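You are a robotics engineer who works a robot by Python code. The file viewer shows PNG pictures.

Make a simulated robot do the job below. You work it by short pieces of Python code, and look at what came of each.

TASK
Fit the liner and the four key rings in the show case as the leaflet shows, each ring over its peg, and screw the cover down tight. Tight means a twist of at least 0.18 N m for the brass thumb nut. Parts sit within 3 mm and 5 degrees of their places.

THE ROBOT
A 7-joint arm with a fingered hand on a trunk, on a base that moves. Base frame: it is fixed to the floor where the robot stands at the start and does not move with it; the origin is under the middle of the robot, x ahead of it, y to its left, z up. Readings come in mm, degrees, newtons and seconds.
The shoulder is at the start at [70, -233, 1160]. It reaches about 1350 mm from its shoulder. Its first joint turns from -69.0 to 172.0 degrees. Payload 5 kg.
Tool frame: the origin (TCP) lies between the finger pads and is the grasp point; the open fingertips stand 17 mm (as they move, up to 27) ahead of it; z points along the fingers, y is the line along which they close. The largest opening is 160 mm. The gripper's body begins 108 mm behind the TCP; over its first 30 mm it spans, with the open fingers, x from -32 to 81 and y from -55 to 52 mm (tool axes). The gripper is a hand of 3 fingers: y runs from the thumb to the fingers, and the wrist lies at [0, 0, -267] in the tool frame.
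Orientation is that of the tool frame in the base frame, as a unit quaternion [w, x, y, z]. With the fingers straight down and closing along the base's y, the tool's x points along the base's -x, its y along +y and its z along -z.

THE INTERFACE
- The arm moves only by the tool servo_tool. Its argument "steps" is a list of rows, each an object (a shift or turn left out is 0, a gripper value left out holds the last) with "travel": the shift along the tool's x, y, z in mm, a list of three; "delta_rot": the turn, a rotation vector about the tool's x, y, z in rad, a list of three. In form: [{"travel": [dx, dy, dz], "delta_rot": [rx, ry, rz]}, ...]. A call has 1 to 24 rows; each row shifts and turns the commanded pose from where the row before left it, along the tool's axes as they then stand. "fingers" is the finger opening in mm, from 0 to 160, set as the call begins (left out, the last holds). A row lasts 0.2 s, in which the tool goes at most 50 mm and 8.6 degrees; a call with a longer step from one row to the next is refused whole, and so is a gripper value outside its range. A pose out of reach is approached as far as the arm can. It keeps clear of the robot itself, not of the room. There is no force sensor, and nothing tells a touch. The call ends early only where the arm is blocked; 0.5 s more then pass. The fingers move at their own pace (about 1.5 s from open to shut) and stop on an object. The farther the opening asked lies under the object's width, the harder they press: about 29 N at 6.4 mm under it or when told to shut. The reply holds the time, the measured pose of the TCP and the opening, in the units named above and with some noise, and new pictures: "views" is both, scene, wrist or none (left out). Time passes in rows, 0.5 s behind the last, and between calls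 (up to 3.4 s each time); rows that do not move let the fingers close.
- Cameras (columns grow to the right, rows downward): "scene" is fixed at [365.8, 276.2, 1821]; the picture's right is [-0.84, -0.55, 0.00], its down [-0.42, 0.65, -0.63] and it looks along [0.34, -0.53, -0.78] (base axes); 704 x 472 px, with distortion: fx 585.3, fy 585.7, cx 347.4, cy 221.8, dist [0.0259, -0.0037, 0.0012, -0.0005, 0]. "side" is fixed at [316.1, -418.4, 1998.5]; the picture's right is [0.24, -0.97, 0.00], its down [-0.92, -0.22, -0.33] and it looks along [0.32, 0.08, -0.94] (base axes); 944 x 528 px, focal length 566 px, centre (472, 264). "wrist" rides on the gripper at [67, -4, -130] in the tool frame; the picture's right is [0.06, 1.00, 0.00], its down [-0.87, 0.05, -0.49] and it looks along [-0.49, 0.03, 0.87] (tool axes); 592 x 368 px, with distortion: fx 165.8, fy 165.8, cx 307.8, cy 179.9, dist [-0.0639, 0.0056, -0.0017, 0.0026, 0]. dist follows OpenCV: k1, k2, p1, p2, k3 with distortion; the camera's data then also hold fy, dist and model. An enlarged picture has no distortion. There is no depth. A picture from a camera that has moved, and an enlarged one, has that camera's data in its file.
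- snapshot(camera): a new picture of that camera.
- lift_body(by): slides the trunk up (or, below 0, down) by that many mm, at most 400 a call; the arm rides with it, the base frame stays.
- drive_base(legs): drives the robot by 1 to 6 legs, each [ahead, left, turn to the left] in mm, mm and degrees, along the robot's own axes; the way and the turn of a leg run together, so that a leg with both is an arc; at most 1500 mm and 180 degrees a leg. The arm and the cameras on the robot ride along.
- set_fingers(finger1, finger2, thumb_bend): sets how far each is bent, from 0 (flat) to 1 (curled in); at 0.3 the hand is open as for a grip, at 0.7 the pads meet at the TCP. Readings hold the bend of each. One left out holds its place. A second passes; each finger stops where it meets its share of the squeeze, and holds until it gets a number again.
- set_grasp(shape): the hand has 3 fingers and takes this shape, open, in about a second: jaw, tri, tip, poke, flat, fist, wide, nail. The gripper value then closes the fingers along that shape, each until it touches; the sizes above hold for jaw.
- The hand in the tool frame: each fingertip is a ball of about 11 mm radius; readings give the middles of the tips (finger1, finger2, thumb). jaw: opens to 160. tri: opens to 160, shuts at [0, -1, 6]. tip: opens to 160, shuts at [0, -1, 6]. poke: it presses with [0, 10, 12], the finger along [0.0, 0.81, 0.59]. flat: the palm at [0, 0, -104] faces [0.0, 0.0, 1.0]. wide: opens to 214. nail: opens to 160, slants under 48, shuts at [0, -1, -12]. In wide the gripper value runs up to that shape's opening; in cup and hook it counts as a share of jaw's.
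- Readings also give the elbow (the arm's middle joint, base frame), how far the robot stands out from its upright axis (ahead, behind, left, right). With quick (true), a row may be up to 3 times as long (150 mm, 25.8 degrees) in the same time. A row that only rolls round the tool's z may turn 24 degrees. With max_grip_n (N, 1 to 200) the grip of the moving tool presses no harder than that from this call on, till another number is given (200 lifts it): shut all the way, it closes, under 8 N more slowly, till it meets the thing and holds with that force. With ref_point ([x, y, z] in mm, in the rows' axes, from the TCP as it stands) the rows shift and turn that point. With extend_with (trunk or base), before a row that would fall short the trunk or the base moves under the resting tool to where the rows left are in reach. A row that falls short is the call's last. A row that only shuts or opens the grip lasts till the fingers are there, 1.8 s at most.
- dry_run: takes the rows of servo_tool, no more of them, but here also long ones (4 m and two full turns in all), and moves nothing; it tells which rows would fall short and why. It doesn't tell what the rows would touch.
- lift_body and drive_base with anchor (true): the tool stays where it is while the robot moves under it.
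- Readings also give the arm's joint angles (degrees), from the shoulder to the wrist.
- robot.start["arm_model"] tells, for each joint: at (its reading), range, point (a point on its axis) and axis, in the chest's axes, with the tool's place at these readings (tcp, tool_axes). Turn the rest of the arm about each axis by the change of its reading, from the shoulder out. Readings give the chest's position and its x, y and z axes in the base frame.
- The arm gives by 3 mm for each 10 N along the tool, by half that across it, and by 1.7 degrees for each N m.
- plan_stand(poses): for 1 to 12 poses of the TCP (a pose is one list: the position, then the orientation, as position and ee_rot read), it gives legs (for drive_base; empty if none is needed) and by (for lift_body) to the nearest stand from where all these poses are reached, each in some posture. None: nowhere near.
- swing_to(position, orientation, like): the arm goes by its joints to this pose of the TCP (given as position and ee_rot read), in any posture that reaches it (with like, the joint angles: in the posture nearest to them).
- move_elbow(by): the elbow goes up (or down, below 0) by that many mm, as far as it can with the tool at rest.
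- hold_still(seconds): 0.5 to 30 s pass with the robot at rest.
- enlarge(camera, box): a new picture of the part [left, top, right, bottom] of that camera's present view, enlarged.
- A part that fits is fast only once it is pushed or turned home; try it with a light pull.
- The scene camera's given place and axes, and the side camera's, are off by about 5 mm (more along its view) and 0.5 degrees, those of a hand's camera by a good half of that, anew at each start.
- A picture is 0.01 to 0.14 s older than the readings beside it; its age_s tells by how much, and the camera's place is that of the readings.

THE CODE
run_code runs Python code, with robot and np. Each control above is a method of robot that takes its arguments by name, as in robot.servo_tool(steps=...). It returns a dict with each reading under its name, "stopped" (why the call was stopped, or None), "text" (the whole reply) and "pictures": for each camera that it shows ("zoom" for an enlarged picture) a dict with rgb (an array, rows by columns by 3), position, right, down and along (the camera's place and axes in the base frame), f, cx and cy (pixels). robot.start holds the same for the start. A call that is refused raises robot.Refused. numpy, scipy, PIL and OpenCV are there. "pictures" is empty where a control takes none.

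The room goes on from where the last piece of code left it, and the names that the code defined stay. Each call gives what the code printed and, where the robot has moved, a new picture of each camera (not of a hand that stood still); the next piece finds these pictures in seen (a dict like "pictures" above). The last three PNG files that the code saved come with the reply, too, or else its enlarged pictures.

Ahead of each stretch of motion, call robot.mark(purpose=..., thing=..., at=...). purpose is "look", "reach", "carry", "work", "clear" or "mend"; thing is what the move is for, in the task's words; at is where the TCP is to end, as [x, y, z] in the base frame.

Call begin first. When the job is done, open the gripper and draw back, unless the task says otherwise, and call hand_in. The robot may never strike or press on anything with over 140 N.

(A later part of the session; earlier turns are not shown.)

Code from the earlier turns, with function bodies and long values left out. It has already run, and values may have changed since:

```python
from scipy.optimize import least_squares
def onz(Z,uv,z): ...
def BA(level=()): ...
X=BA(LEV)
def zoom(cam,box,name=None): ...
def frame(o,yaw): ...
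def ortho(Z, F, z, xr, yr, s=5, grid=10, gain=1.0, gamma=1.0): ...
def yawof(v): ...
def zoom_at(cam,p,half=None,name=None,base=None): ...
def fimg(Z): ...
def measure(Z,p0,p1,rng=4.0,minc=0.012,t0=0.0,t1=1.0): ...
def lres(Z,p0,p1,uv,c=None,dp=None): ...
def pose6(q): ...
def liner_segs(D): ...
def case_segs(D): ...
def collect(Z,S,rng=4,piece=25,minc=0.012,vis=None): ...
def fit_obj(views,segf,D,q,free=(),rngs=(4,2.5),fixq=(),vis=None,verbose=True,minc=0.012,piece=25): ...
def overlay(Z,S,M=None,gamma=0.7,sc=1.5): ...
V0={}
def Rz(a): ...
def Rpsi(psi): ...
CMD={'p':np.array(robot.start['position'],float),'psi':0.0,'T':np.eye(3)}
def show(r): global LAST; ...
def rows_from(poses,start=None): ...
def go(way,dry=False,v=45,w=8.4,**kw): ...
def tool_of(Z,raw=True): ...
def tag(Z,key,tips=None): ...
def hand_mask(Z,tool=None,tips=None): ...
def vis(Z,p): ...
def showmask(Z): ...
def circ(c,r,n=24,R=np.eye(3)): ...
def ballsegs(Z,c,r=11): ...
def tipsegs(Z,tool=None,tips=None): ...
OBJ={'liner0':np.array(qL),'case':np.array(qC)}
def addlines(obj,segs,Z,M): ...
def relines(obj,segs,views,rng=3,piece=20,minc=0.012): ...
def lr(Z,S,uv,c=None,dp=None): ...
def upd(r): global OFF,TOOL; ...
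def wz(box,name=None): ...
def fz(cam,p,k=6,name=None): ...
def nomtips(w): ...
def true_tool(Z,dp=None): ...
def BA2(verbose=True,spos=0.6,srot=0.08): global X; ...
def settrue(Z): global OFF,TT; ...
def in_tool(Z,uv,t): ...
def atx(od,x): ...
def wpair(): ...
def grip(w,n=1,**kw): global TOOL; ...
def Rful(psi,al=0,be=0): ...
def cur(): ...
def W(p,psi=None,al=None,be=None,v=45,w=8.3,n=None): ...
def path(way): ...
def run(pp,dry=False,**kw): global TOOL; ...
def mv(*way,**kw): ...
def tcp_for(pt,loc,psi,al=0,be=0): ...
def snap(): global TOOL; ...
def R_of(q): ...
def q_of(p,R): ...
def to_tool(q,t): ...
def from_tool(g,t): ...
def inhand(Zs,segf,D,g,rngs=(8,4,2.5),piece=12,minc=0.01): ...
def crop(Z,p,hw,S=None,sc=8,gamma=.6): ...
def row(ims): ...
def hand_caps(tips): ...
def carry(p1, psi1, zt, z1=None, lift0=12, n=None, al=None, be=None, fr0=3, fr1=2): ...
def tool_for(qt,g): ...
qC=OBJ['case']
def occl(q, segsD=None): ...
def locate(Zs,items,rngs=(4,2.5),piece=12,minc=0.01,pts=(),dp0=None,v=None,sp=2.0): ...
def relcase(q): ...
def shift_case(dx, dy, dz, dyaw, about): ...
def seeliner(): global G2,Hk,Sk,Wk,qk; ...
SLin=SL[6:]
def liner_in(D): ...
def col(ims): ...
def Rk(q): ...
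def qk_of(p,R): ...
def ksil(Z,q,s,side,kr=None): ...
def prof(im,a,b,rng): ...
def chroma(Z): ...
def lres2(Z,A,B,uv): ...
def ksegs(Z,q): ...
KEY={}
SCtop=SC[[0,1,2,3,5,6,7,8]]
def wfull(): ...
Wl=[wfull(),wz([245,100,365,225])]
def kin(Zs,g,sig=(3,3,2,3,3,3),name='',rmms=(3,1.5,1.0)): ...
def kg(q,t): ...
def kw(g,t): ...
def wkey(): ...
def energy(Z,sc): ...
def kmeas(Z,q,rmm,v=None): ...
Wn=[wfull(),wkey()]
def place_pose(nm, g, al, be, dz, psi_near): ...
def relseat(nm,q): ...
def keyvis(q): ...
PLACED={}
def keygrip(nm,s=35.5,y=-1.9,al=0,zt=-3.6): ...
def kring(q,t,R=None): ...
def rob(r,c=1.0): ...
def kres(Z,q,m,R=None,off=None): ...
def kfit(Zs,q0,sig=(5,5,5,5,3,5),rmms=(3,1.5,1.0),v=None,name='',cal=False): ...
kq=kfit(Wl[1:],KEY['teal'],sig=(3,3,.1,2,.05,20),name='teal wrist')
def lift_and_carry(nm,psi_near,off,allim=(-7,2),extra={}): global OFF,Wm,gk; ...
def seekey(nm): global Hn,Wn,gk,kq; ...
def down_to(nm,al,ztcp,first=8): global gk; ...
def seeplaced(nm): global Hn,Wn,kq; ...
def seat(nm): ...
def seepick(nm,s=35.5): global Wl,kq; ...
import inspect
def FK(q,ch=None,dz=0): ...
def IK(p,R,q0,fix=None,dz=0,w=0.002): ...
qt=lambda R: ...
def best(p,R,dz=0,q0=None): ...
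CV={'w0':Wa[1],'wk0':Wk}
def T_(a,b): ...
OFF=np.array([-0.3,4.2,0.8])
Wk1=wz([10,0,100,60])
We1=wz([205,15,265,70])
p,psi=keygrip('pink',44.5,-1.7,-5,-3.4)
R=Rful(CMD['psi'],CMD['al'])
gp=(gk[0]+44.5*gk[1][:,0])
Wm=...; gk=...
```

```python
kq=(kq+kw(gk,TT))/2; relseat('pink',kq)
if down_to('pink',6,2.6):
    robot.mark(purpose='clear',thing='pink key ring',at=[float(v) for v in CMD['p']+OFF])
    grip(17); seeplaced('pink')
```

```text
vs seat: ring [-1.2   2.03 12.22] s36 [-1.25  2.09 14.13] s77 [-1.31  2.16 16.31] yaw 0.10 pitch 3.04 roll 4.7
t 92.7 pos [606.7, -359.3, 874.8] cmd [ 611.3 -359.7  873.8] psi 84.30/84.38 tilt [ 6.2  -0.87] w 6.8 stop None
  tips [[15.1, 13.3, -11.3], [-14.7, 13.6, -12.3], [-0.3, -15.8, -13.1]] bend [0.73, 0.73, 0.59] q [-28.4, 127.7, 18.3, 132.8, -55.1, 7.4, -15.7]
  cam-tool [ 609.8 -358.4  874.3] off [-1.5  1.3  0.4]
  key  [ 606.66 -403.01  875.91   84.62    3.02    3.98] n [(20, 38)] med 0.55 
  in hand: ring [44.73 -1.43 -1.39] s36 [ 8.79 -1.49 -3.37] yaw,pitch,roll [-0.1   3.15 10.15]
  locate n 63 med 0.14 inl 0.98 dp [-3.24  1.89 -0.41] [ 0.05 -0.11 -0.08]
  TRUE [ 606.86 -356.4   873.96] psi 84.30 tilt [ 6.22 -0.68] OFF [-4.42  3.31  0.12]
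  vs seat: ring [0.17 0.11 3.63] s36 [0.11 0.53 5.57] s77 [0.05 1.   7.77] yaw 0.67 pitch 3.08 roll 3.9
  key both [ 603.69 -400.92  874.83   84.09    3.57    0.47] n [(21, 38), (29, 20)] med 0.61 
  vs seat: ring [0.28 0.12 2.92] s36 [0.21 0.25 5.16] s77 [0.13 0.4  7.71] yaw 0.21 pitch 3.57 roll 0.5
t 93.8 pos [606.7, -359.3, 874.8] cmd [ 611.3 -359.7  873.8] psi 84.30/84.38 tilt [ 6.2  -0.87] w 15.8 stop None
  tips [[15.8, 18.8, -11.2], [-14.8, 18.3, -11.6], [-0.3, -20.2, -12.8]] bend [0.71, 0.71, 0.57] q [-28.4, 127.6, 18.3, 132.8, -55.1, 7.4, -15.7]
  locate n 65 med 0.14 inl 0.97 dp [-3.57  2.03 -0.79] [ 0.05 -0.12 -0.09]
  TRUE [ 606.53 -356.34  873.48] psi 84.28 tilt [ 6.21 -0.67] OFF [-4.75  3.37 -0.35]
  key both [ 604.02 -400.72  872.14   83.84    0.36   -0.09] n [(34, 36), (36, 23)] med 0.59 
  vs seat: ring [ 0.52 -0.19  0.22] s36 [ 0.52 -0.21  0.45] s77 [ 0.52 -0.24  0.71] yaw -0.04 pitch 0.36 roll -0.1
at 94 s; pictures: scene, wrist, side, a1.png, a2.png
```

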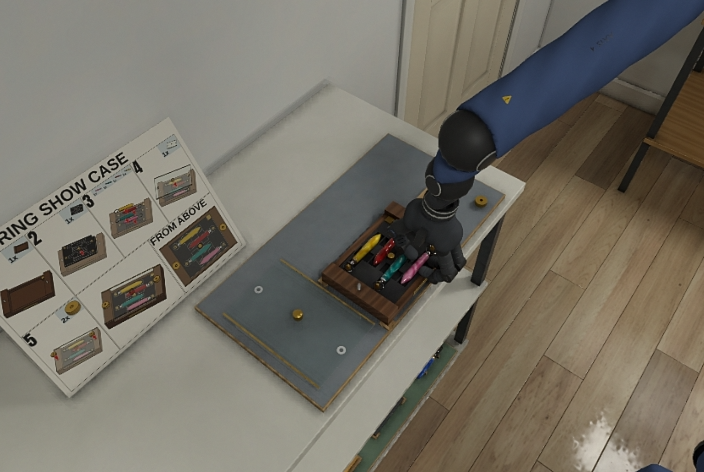

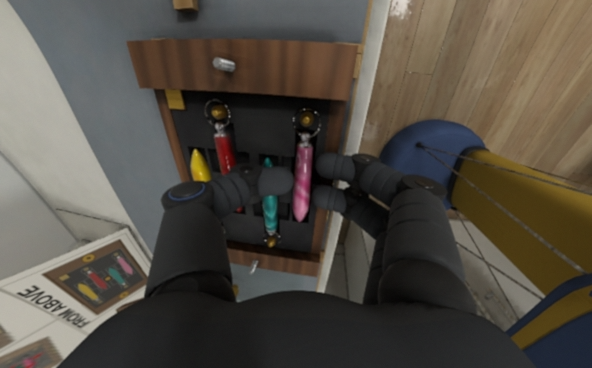

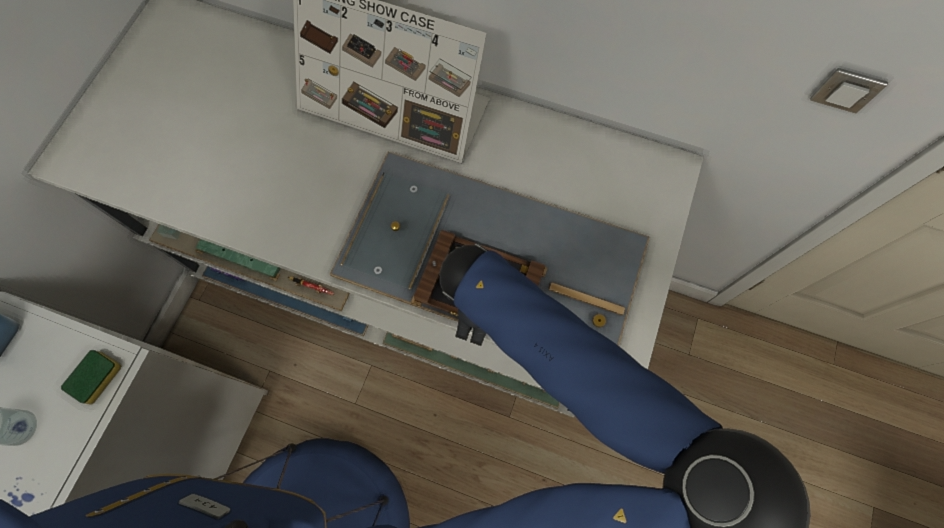

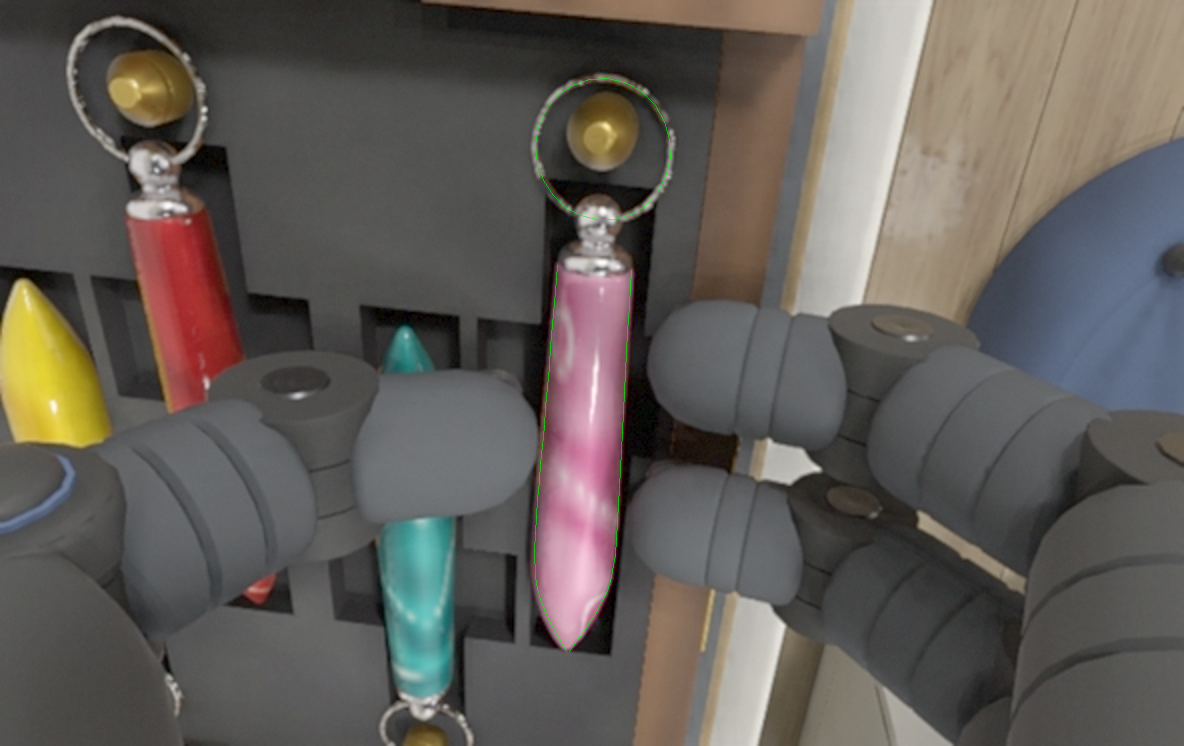

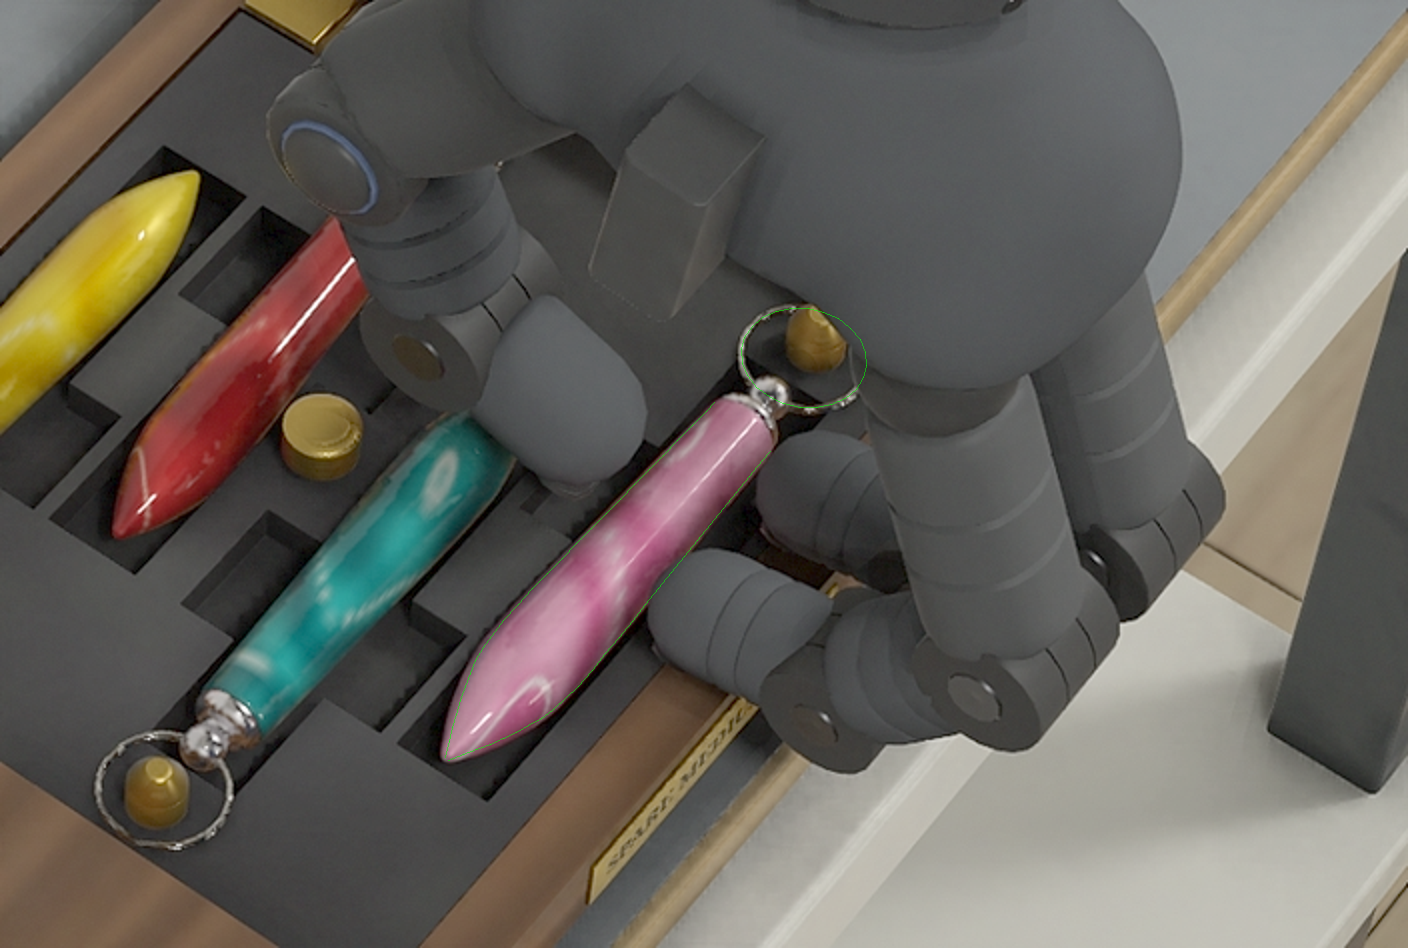

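```python
Wr=wz([170,80,290,215]); Wr['dp']=Wn[0]['dp']
kr=kfit([Wr],PLACED['red'],sig=(3,2,.3,2,.3,3),name='red'); relseat('red',kr); PLACED['red']=kr
qs=seat('red'); psi=qs[3]; al=-3
pt=kr[:3]+27*Rk(kr)[:,0]; p=tcp_for(pt,[0,-2.2,0],psi,al); p[2]=OBJ['liner'][2]+2.3
robot.mark(purpose='mend',thing='red key ring',at=[float(v) for v in p])
pc=CMD['p']+OFF; OFF=np.array([-3.9,3.4,-0.1])
pc=CMD['p']+OFF; zt=OBJ['liner'][2]+19
mv(W([*pc[:2],zt-5],n=1),W([*(pc+(p-pc)*.2)[:2],zt],psi,3,n=1),W([*(pc+(p-pc)*.8)[:2],zt],psi,-1,n=1),W([*p[:2],zt-3],psi,al,n=1),W(p+[0,0,7],n=1))
def seered():
    global Wn,kr
    Wn=[wz([160,10,460,290]),wkey()]
    locate(Wn,[(qC,SCtop),(OBJ['liner'],SLin)],dp0=np.r_[CMD['p']+OFF-TOOL[0],0,0,0],rngs=(5,3,2),v=keyvis(list(PLACED.values())))
    kr=kfit(Wn[1:],PLACED['red'],sig=(3,2,.3,2,.3,3),name='red'); relseat('red',kr); PLACED['red']=kr
    g=kg(kr,TT); print('  s27 in tool',(g[0]+27*g[1][:,0]).round(2))
    overlay(Wn[1],ksegs(Wn[1],kr),sc=2,gamma=.6).save('a1.png')
seered()
```

```text
key red [ 678.06 -410.23  872.19   87.53   -0.06   -0.36] n [(13, 38)] med 0.41 
  vs seat: ring [-1.05 -3.88  0.27] s36 [-1.12 -1.59  0.23] s77 [-1.2   1.01  0.19] yaw 3.64 pitch -0.06 roll -0.4
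t 95.4 pos [677.3, -387.4, 880.2] cmd [ 680.9 -386.4  880.2] psi 83.92/83.88 tilt [-2.91  0.15] w 16.2 stop None
  tips [[15.8, 18.8, -11.2], [-14.5, 19.3, -10.7], [-0.3, -20.2, -12.8]] bend [0.71, 0.71, 0.57] q [-34.6, 132.5, 19.6, 117.4, -55.8, 22.2, -24.4]
  cam-tool [ 680.4 -385.6  880.6] off [-0.5  0.8  0.4]
  locate n 75 med 0.1 inl 1.0 dp [-2.62  1.09 -1.18] [ 0.06 -0.    0.01]
  TRUE [ 677.78 -384.39  879.53] psi 83.92 tilt [-2.92  0.25] OFF [-3.16  2.03 -0.69]
  key red [ 678.05 -410.16  871.99   87.44    0.4    -1.04] n [(39, 38)] med 0.6 
  vs seat: ring [-0.98 -3.86  0.07] s36 [-1.05 -1.63  0.32] s77 [-1.13  0.92  0.61] yaw 3.56 pitch 0.40 roll -1.0
  s27 in tool [-1.36 -1.71  7.28]
at 95 s; pictures: scene, wrist, side, a1.png
```

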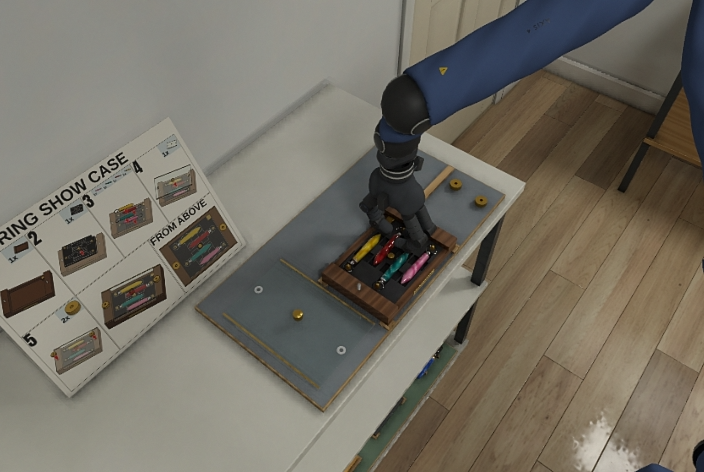

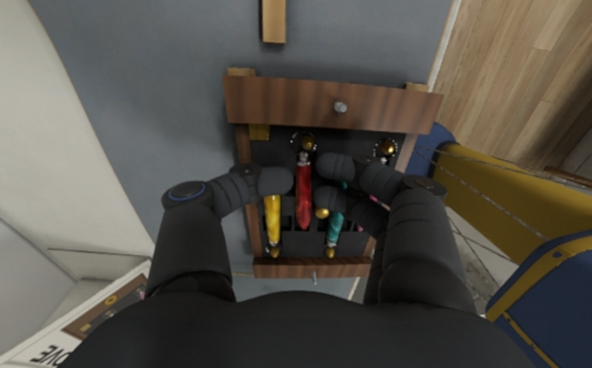

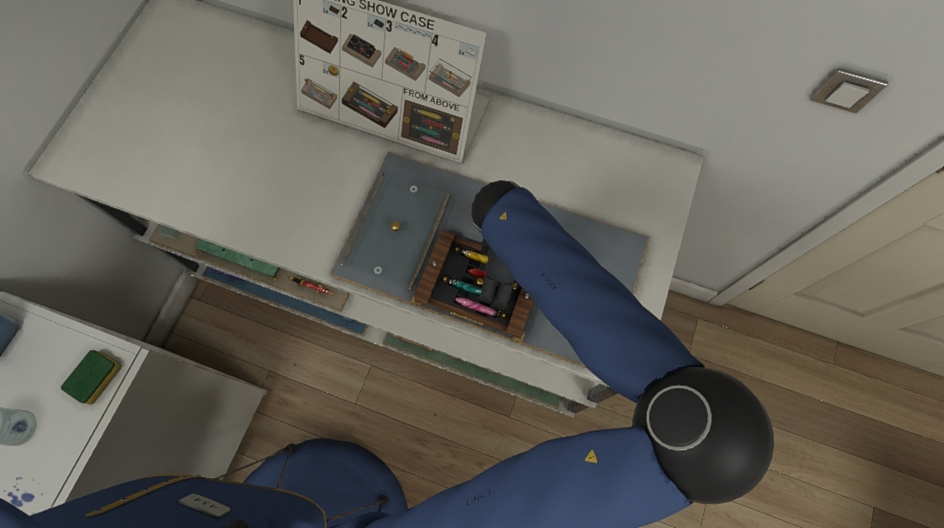

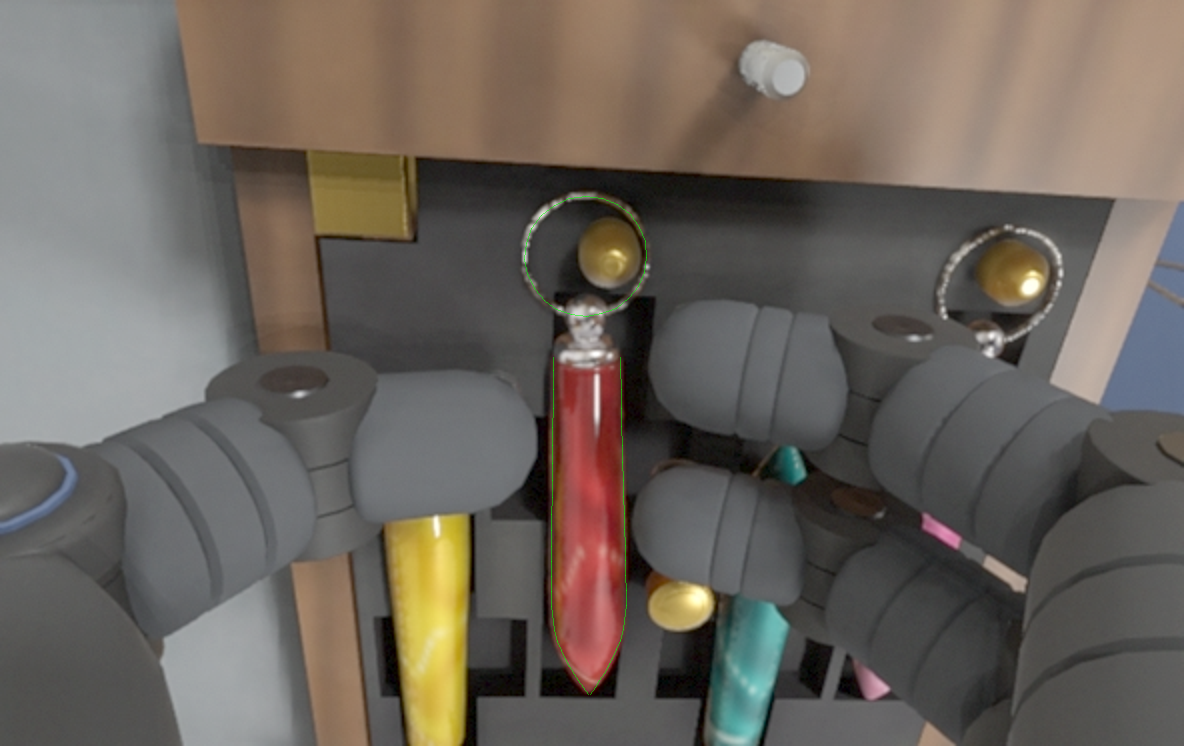

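```python
o,d=in_tool(Wn[1],(518/2,381/2),TT); print('nail corner',(o+d*(0-o[2])/d[2]).round(1),(o+d*(-2-o[2])/d[2]).round(1))
R=Rful(CMD['psi'],CMD['al']); pc=CMD['p']+OFF
p1=pc.copy(); p1[2]=OBJ['liner'][2]+2.3
u=Rz(CMD['psi'])@np.array([0,1.,0])
mv(W(p1+1.0*u+[0,1.0,0],n=1),W(p1+3.5*u+[0,1.0,0],n=1),W(p1+5.5*u+[0,1.0,0],n=1))
seered()
```

```text
nail corner [  5.1 -14.1   0. ] [  6.1 -13.9  -2. ]
t 96.3 pos [672.1, -385.7, 872.9] cmd [ 675.5 -384.8  873.8] psi 83.92/83.88 tilt [-2.91  0.15] w 16.2 stop None
  tips [[15.8, 18.8, -11.2], [-14.5, 19.3, -10.7], [-0.3, -20.2, -12.8]] bend [0.71, 0.71, 0.57] q [-34.9, 132.2, 19.5, 118.3, -55.5, 21.3, -23.8]
  cam-tool [ 672.9 -383.9  873.8] off [-2.6  0.9  0. ]
  locate n 77 med 0.13 inl 1.0 dp [-0.84  1.41 -0.19] [ 0.05 -0.04 -0.05]
  TRUE [ 672.16 -382.35  873.67] psi 83.94 tilt [-2.86  0.22] OFF [-3.31  2.48 -0.13]
  key red [ 677.96 -410.12  871.81   87.39    0.61    2.  ] n [(39, 34)] med 0.3 
  vs seat: ring [-0.95 -3.77 -0.1 ] s36 [-1.02 -1.57  0.28] s77 [-1.1   0.94  0.71] yaw 3.51 pitch 0.61 roll 2.0
  s27 in tool [ 0.05 -7.14  1.22]
at 96 s; pictures: scene, wrist, side, a1.png
```

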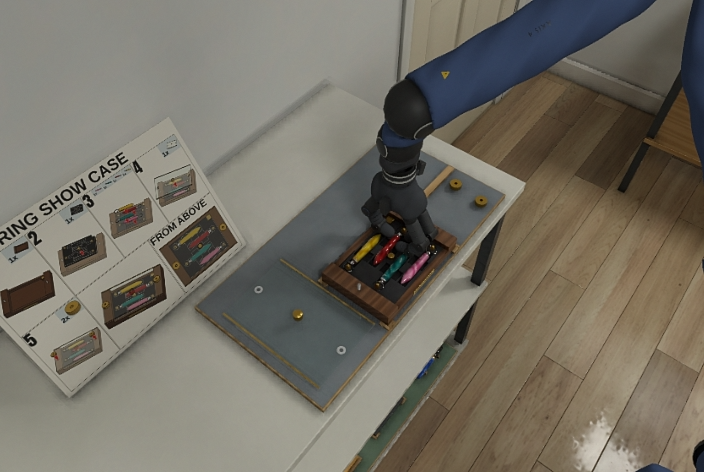

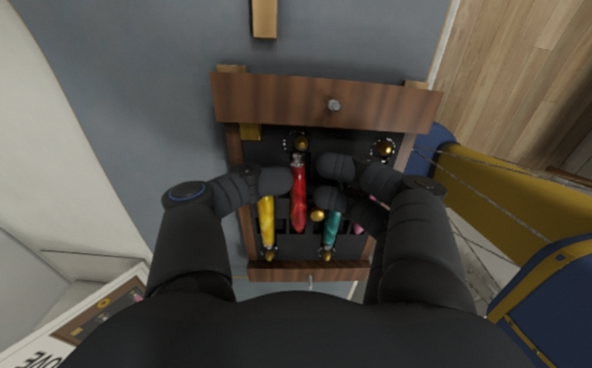

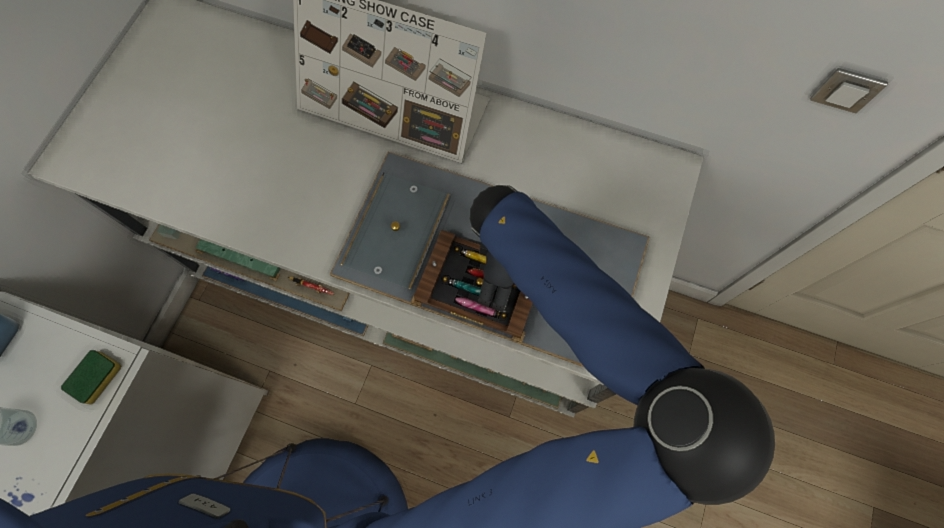

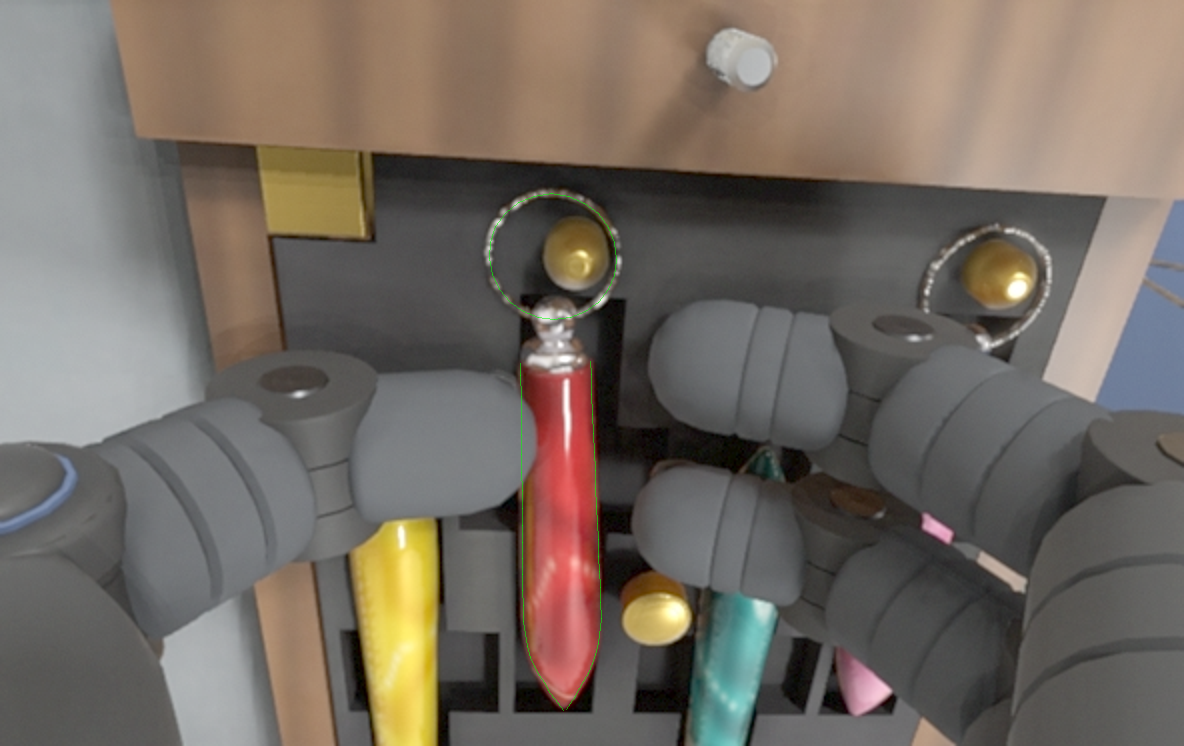

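```python
pc=CMD['p']+OFF
mv(W(pc+3.3*u+[0,0,-0.4],n=2))
seered()
```

```text
t 96.9 pos [669.6, -383.6, 873.8] cmd [ 672.2 -384.5  873.4] psi 83.92/83.88 tilt [-2.91  0.15] w 16.2 stop None
  tips [[15.8, 18.8, -11.2], [-14.5, 19.3, -10.7], [-0.3, -20.2, -12.8]] bend [0.71, 0.71, 0.57] q [-34.7, 132.1, 19.5, 118.6, -55.5, 21.1, -23.6]
  cam-tool [ 670.2 -383.1  874.3] off [-2.   1.3  0.9]
  locate n 80 med 0.13 inl 1.0 dp [ 0.2   1.63 -0.94] [ 0.01 -0.04  0.08]
  TRUE [ 670.43 -381.5   873.33] psi 83.92 tilt [-2.87  0.23] OFF [-1.77  2.98 -0.07]
  key red [ 675.22 -409.87  871.73   85.41    0.75    2.55] n [(40, 37)] med 0.36 
  vs seat: ring [-0.99 -1.02 -0.19] s36 [-1.   -0.06  0.29] s77 [-1.02  1.03  0.82] yaw 1.53 pitch 0.75 roll 2.5
  s27 in tool [ 0.7  -7.12  0.89]
at 97 s; pictures: scene, wrist, side, a1.png
```

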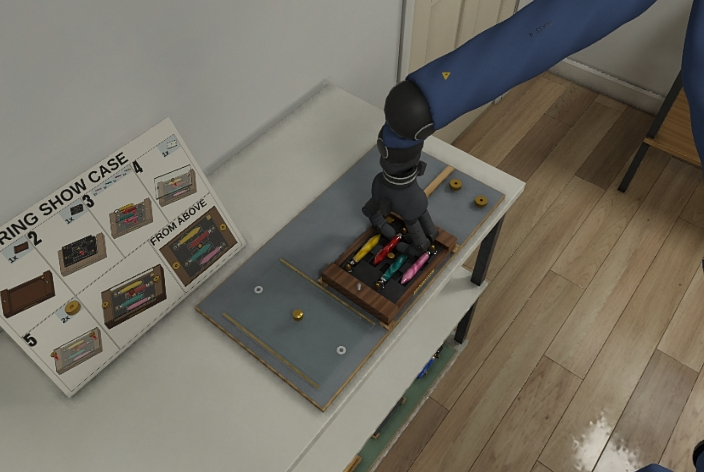

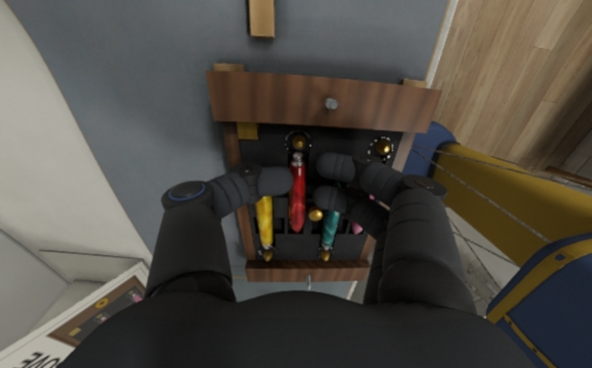

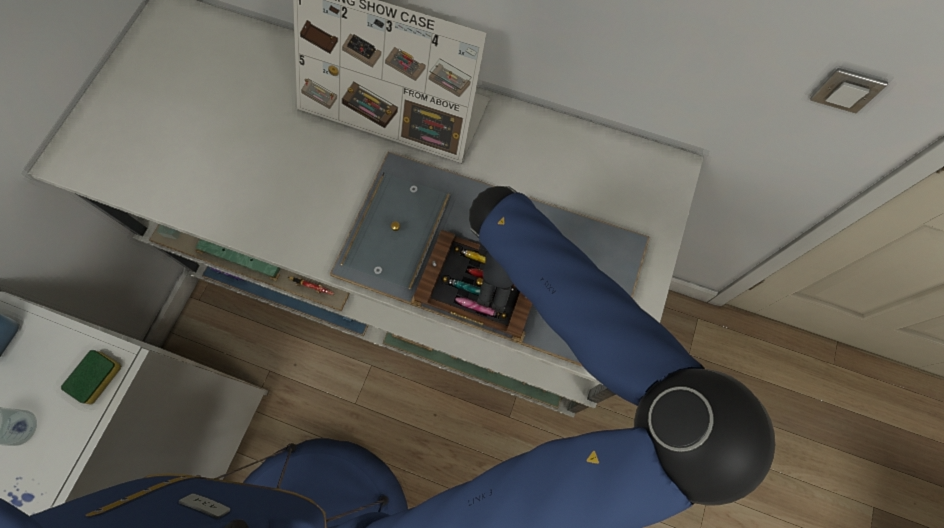

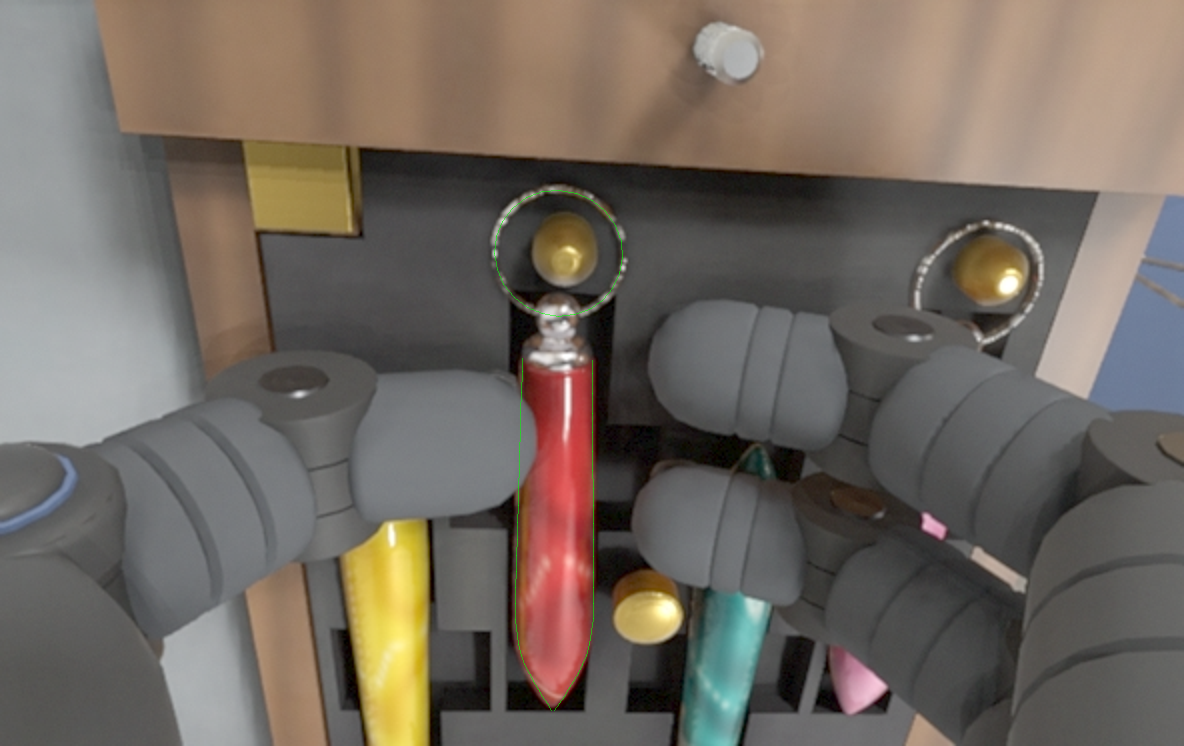

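```python
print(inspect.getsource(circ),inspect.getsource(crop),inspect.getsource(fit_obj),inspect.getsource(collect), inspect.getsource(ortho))
print(V0.keys(), X)
Hk=fz('scene',X['cknob']+[0,0,-8],6); Sk=fz('side',X['cknob']+[0,0,-8],6)
Hk2=zoom_at('scene',X['cknob']+[0,0,-8],14,None,base=robot.start['pictures']['scene'])
overlay(Hk2,[],sc=1.5,gamma=.7).save('a1.png')
CV['sR']=wz([315,88,347,120]); CV['sR']['dp']=Wn[0]['dp']; CV['sRw']=Wn[0]
overlay(CV['sR'],[],sc=1.5,gamma=.8).save('a2.png')
```

```text
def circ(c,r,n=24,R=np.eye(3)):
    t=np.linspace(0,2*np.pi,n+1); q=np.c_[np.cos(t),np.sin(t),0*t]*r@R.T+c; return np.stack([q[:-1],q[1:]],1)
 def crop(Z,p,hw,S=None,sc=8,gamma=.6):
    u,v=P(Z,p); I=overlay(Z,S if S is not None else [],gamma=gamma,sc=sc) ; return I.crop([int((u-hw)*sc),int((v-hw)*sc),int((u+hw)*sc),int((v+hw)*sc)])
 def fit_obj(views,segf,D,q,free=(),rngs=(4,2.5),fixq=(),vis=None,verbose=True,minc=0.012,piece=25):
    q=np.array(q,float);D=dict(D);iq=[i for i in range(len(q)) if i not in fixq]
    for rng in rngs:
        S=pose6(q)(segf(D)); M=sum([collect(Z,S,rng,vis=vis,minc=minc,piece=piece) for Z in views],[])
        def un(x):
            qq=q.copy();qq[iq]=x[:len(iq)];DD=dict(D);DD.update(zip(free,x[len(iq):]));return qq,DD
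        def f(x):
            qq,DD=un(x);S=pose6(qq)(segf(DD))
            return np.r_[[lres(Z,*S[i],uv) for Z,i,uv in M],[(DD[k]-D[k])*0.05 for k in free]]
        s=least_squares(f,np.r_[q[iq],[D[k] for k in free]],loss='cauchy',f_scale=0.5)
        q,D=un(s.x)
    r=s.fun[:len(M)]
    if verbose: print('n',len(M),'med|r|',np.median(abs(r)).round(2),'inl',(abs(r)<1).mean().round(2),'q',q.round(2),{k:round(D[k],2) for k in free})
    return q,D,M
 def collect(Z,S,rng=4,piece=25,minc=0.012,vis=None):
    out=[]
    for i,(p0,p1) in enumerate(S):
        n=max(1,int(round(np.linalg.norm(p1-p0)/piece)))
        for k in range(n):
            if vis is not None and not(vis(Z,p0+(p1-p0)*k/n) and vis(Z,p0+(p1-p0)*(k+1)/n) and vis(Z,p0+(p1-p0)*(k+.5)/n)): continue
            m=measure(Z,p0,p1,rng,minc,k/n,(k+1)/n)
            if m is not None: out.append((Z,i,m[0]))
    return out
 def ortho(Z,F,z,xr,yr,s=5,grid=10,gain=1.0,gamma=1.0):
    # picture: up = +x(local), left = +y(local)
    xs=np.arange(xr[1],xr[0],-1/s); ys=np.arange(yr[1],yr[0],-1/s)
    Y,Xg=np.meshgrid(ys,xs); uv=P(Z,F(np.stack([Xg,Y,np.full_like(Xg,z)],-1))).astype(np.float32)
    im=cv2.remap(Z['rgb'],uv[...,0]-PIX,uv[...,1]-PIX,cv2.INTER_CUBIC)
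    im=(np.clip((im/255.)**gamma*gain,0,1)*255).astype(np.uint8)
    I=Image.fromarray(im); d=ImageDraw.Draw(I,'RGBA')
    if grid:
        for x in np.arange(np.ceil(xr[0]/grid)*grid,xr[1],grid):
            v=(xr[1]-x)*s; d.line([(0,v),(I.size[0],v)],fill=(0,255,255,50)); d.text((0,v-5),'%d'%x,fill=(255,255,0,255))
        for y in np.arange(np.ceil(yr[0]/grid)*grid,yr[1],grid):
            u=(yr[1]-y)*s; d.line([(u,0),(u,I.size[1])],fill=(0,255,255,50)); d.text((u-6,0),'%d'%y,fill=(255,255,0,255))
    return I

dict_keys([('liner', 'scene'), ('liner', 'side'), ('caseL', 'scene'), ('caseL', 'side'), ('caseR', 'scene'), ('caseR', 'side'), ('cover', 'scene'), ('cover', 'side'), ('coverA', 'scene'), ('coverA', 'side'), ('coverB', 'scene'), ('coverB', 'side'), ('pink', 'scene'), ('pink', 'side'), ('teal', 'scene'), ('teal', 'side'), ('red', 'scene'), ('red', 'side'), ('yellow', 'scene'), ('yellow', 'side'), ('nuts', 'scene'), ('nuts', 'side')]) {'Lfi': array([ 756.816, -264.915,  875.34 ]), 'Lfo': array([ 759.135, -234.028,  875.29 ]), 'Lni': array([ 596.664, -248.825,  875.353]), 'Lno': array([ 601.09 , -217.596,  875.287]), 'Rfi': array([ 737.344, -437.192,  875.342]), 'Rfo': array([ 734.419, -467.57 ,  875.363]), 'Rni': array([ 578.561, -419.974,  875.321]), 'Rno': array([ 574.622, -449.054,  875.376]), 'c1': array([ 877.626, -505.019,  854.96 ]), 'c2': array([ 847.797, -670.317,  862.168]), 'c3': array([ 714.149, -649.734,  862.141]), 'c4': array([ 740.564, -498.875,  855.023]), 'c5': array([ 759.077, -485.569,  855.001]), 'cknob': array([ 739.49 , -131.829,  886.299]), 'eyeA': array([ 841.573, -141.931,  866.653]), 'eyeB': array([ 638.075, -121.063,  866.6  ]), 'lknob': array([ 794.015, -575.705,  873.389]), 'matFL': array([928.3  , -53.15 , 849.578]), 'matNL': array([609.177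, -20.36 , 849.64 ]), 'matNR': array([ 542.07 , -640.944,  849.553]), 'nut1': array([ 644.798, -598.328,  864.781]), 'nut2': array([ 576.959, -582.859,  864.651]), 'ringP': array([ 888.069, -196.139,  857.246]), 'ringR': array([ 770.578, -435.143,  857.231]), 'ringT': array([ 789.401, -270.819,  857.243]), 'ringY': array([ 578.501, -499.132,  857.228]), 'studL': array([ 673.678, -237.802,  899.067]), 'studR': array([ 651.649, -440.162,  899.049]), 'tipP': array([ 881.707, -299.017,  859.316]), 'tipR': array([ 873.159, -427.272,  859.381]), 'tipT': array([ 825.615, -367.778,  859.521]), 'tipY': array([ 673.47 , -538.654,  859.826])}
at 97 s; pictures: a1.png, a2.png
```

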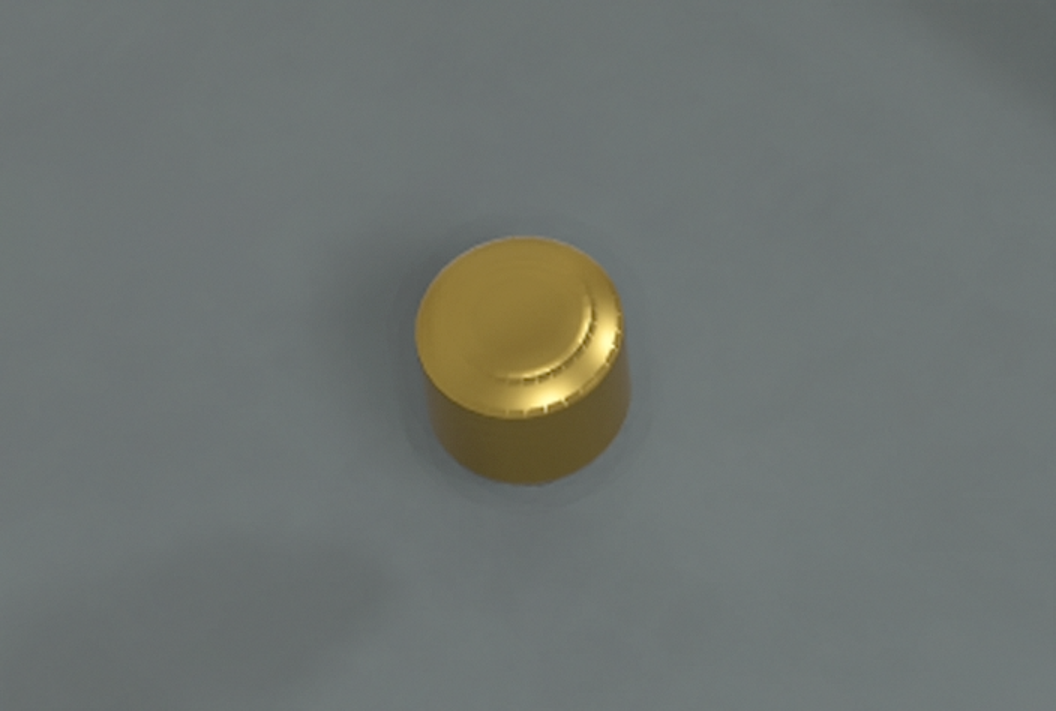

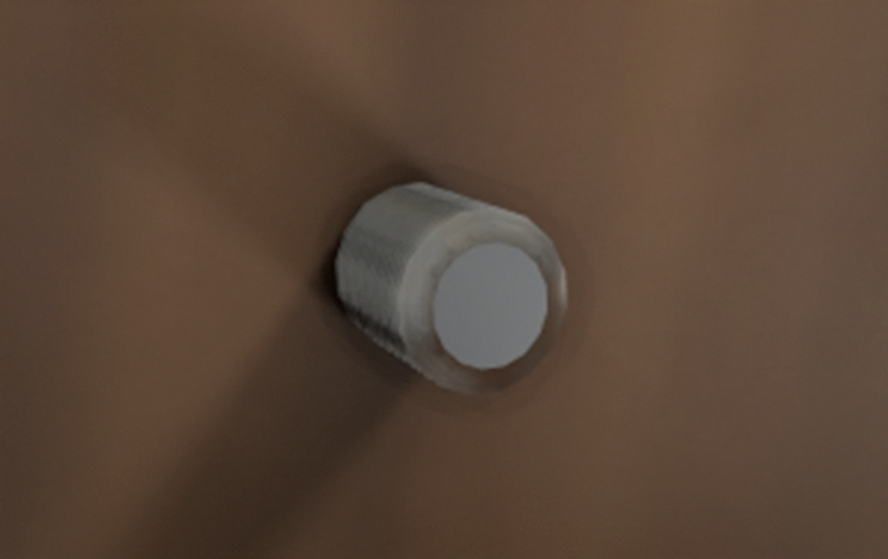

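```python
def cres(Z,pts,c,r,sc=1.5):
    return [np.linalg.norm(onz(Z,np.array(uv)/sc,c[2])[:2]-c[:2])-r for uv in pts]
top1=[(88,45),(95,100),(140,190),(230,290),(330,358),(420,387),(480,378),(503,345),(497,270),(440,170),(360,90),(290,35)]
bot1=[(725,370),(718,410),(690,435),(660,438),(705,295),(640,205),(560,145)]
st1=[(768,365),(760,395),(735,404),(740,295),(680,240)]
topS=[(416,335),(440,272),(520,236),(590,257),(623,320),(600,385),(520,418),(450,398)]
botS=[(435,440),(470,474),(525,484),(590,463),(628,410)]
top0=[(445,131),(350,265),(555,275),(455,408),(400,385),(520,175),(375,180)]
def f(x):
    cx,cy,r,z1,z0,rs,dx,dy=x; d=np.array([dx,dy,0])
    return np.r_[cres(CV['wk1'],top1,np.array([cx,cy,z1])+d,r),cres(CV['wk1'],bot1,np.array([cx,cy,z0])+d,r),cres(CV['wk1'],st1,np.array([cx,cy,866.6])+d,rs),
      cres(Hk2,topS,np.array([cx,cy,z1]),r),cres(Hk2,botS,np.array([cx,cy,z0]),r),cres(CV['wk0'],top0,np.array([cx,cy,z1]),r),dx*.3,dy*.3]
s=least_squares(f,[739.5,-131.8,9,885,871,6,0,0]); print(s.x.round(2),s.fun.round(1))
KN=s.x[:6]
F=lambda p:np.array([739.8,-131.45,0])+np.asarray(p)@Rz(-5.87).T
a=ortho(CV['w0'],F,866.7,(85,125),(-20,20),s=12,grid=5,gamma=.8); b=ortho(CV['we1'],F,866.7,(85,125),(-20,20),s=12,grid=5,gamma=.8); c=ortho(CV['w0'],F,866.7,(-125,-85),(-20,20),s=12,grid=5,gamma=.8)
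row([a,b,c]).save('a1.png')
print('studR top',onz(CV['sR'],(490/1.5,305/1.5),899.0),onz(CV['sR'],(490/1.5,305/1.5),898.0))
cb=least_squares(lambda x:cres(CV['sR'],[(336,260),(350,215),(385,190),(420,182),(345,310)],np.array([x[0],x[1],qC[2]]),x[2]),[651.6,-440.2,3]).x; print('base',cb, pose6(qC)(np.array([[[0,-102,0.],[0,102,0]]])))
```

```text
[ 739.76 -131.52    9.09  884.94  873.2     5.42   -0.01    0.68] [-0.  -0.   0.2  0.3  0.2  0.   0.  -0.   0.1  0.1 -0.   0.1 -0.1 -0.1 -0.  -0.1  0.2  0.2 -0.2 -0.   0.  -0.1  0.1 -0.  -0.1 -0.  -0.  -0.  -0.1  0.3  0.
 -0.   0.1  0.1 -0.2 -0.2 -0.1  0.1 -0.  -0.1 -0.  -0.  -0.2 -0.2 -0.   0.2]
studR top [ 651.861 -440.698  899.   ] [ 651.664 -440.602  898.   ]
base [ 652.135 -440.809    2.96 ] [[[ 651.959 -440.517  883.177]
  [ 673.807 -237.69   883.177]]]
at 97 s; pictures: a1.png
```

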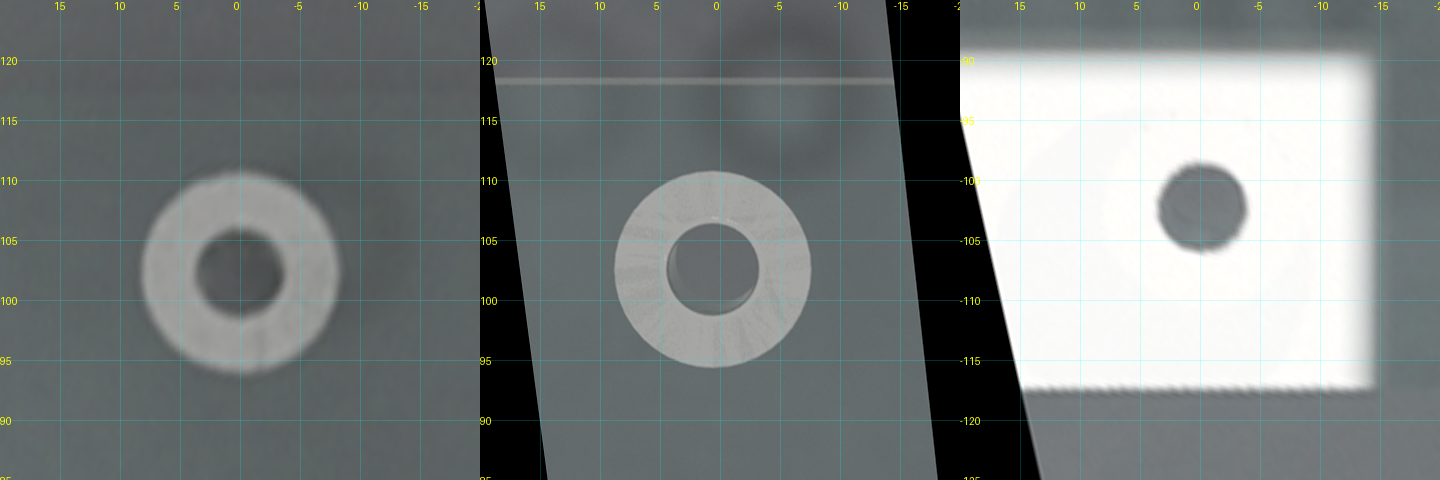

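```python
qV=np.array([739.8,-131.45,866.65,-5.87])
X['studL']=pose6(qC)(np.array([[[0,102.2,15.9],[0,-102.2,15.9]]]))[0,0]; X['studR']=pose6(qC)(np.array([[[0,102.2,15.9],[0,-102.2,15.9]]]))[0,1]
pk=tcp_for(np.array([739.78,-131.5,868.2]),[0,2.6,0],-5.87,0); print(pk)
pc=CMD['p']+OFF
robot.mark(purpose='clear',thing='red key ring',at=[float(v) for v in pc+[3,0,18]])
mv(W(pc-3*u+[0,0,2],n=1),W(pc-3.5*u+[0,0,18],n=1))
robot.mark(purpose='reach',thing='cover',at=[float(v) for v in pk])
OFF=np.array([-1.0,4.0,0.3])
pp=carry(pk+[0,0,28],-5.87,918,lift0=0,al=0,fr0=2,fr1=2)
if 'every row' in run(pp,dry=True)['text']: run(pp,fingers=26)
```

```text
[ 739.514 -134.086  868.2  ]
t 97.9 pos [671.1, -384.8, 892.8] cmd [ 675.7 -384.9  891.4] psi 83.92/83.88 tilt [-2.91  0.15] w 16.2 stop None
  tips [[15.8, 18.8, -11.2], [-14.5, 19.3, -10.7], [-0.3, -20.2, -12.8]] bend [0.71, 0.71, 0.57] q [-33.2, 132.4, 19.5, 118.2, -56.3, 22.8, -24.0]
  cam-tool [ 672.5 -382.8  891.6] off [-3.2  2.   0.2]
every row is in reach
fingertips at the last pose, as now bent (base frame): [[724.0, -118.0, 907.0], [754.0, -121.0, 907.0], [735.0, -158.0, 909.0]]
t 100.7 pos [737.4, -139.2, 896.4] cmd [ 740.5 -138.1  895.9] psi -5.84/-5.87 tilt [-0.11  0.01] w 23.5 stop None
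  tips [[14.8, 24.1, -10.2], [-14.8, 23.4, -11.1], [-0.4, -25.7, -12.4]] bend [0.69, 0.69, 0.54] q [-52.1, 146.6, 47.2, 112.7, -60.4, 21.0, 84.8]
  cam-tool [ 740.1 -139.3  896.9] off [-0.4 -1.2  1. ]
at 101 s; pictures: scene, wrist, side
```

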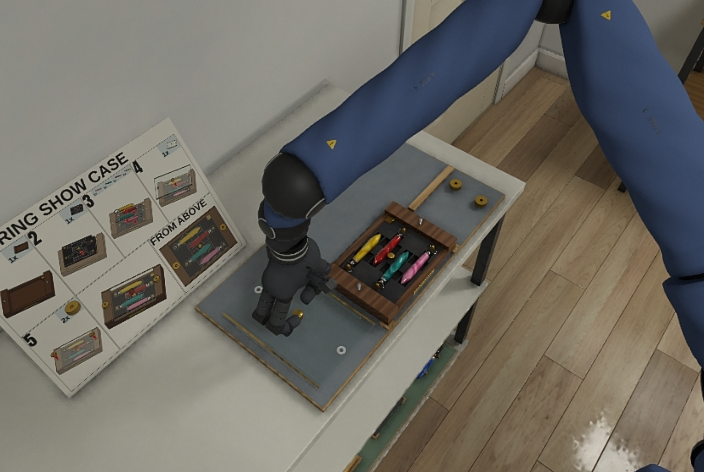

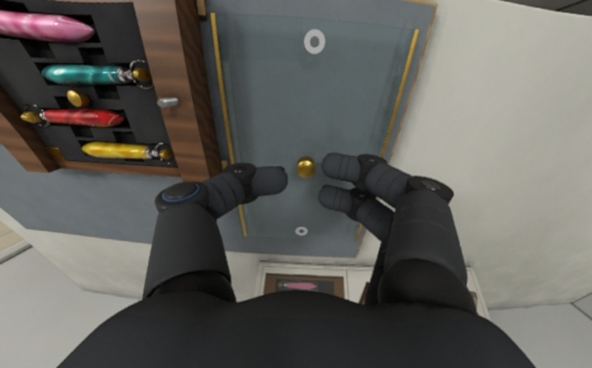

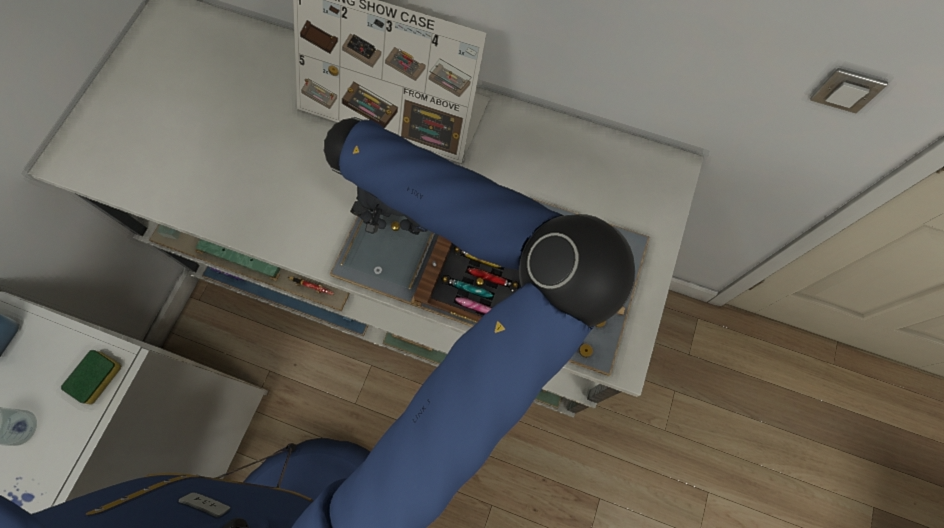

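```python
Wc=[wz([190,0,440,260]),wz([284,15,344,70]),wz([275,145,335,245])]
locate(Wc[:1]+[wz([0,0,240,190])],[(qC,SCtop),(OBJ['liner'],SLin)],dp0=np.r_[CMD['p']+OFF-TOOL[0],0,0,0],rngs=(5,3,2),v=keyvis(list(PLACED.values())))
for Z in Wc: Z['dp']=Wc[0]['dp']
F=lambda p:qV[:3]*[1,1,0]+np.asarray(p)@Rz(qV[3]).T
ortho(Wc[0],F,866.65,(-130,130),(-95,95),s=4,grid=10,gamma=.8).save('a1.png')
row([ortho(Wc[1],F,866.65,(-120,-85),(-15,15),s=14,grid=5,gamma=.8),ortho(Wc[2],F,866.65,(85,120),(-15,15),s=14,grid=5,gamma=.8),ortho(Wc[2],F,884.94,(-17,18),(-15,15),s=14,grid=5,gamma=.8)]).save('a2.png')
```

```text
  locate n 53 med 0.11 inl 1.0 dp [-0.61  7.14 -1.58] [-0.04 -0.03  0.08]
  TRUE [ 739.61 -132.11  895.36] psi -5.88 tilt [ 0.03 -0.12] OFF [-0.9   5.97 -0.54]
at 101 s; pictures: a1.png, a2.png
```

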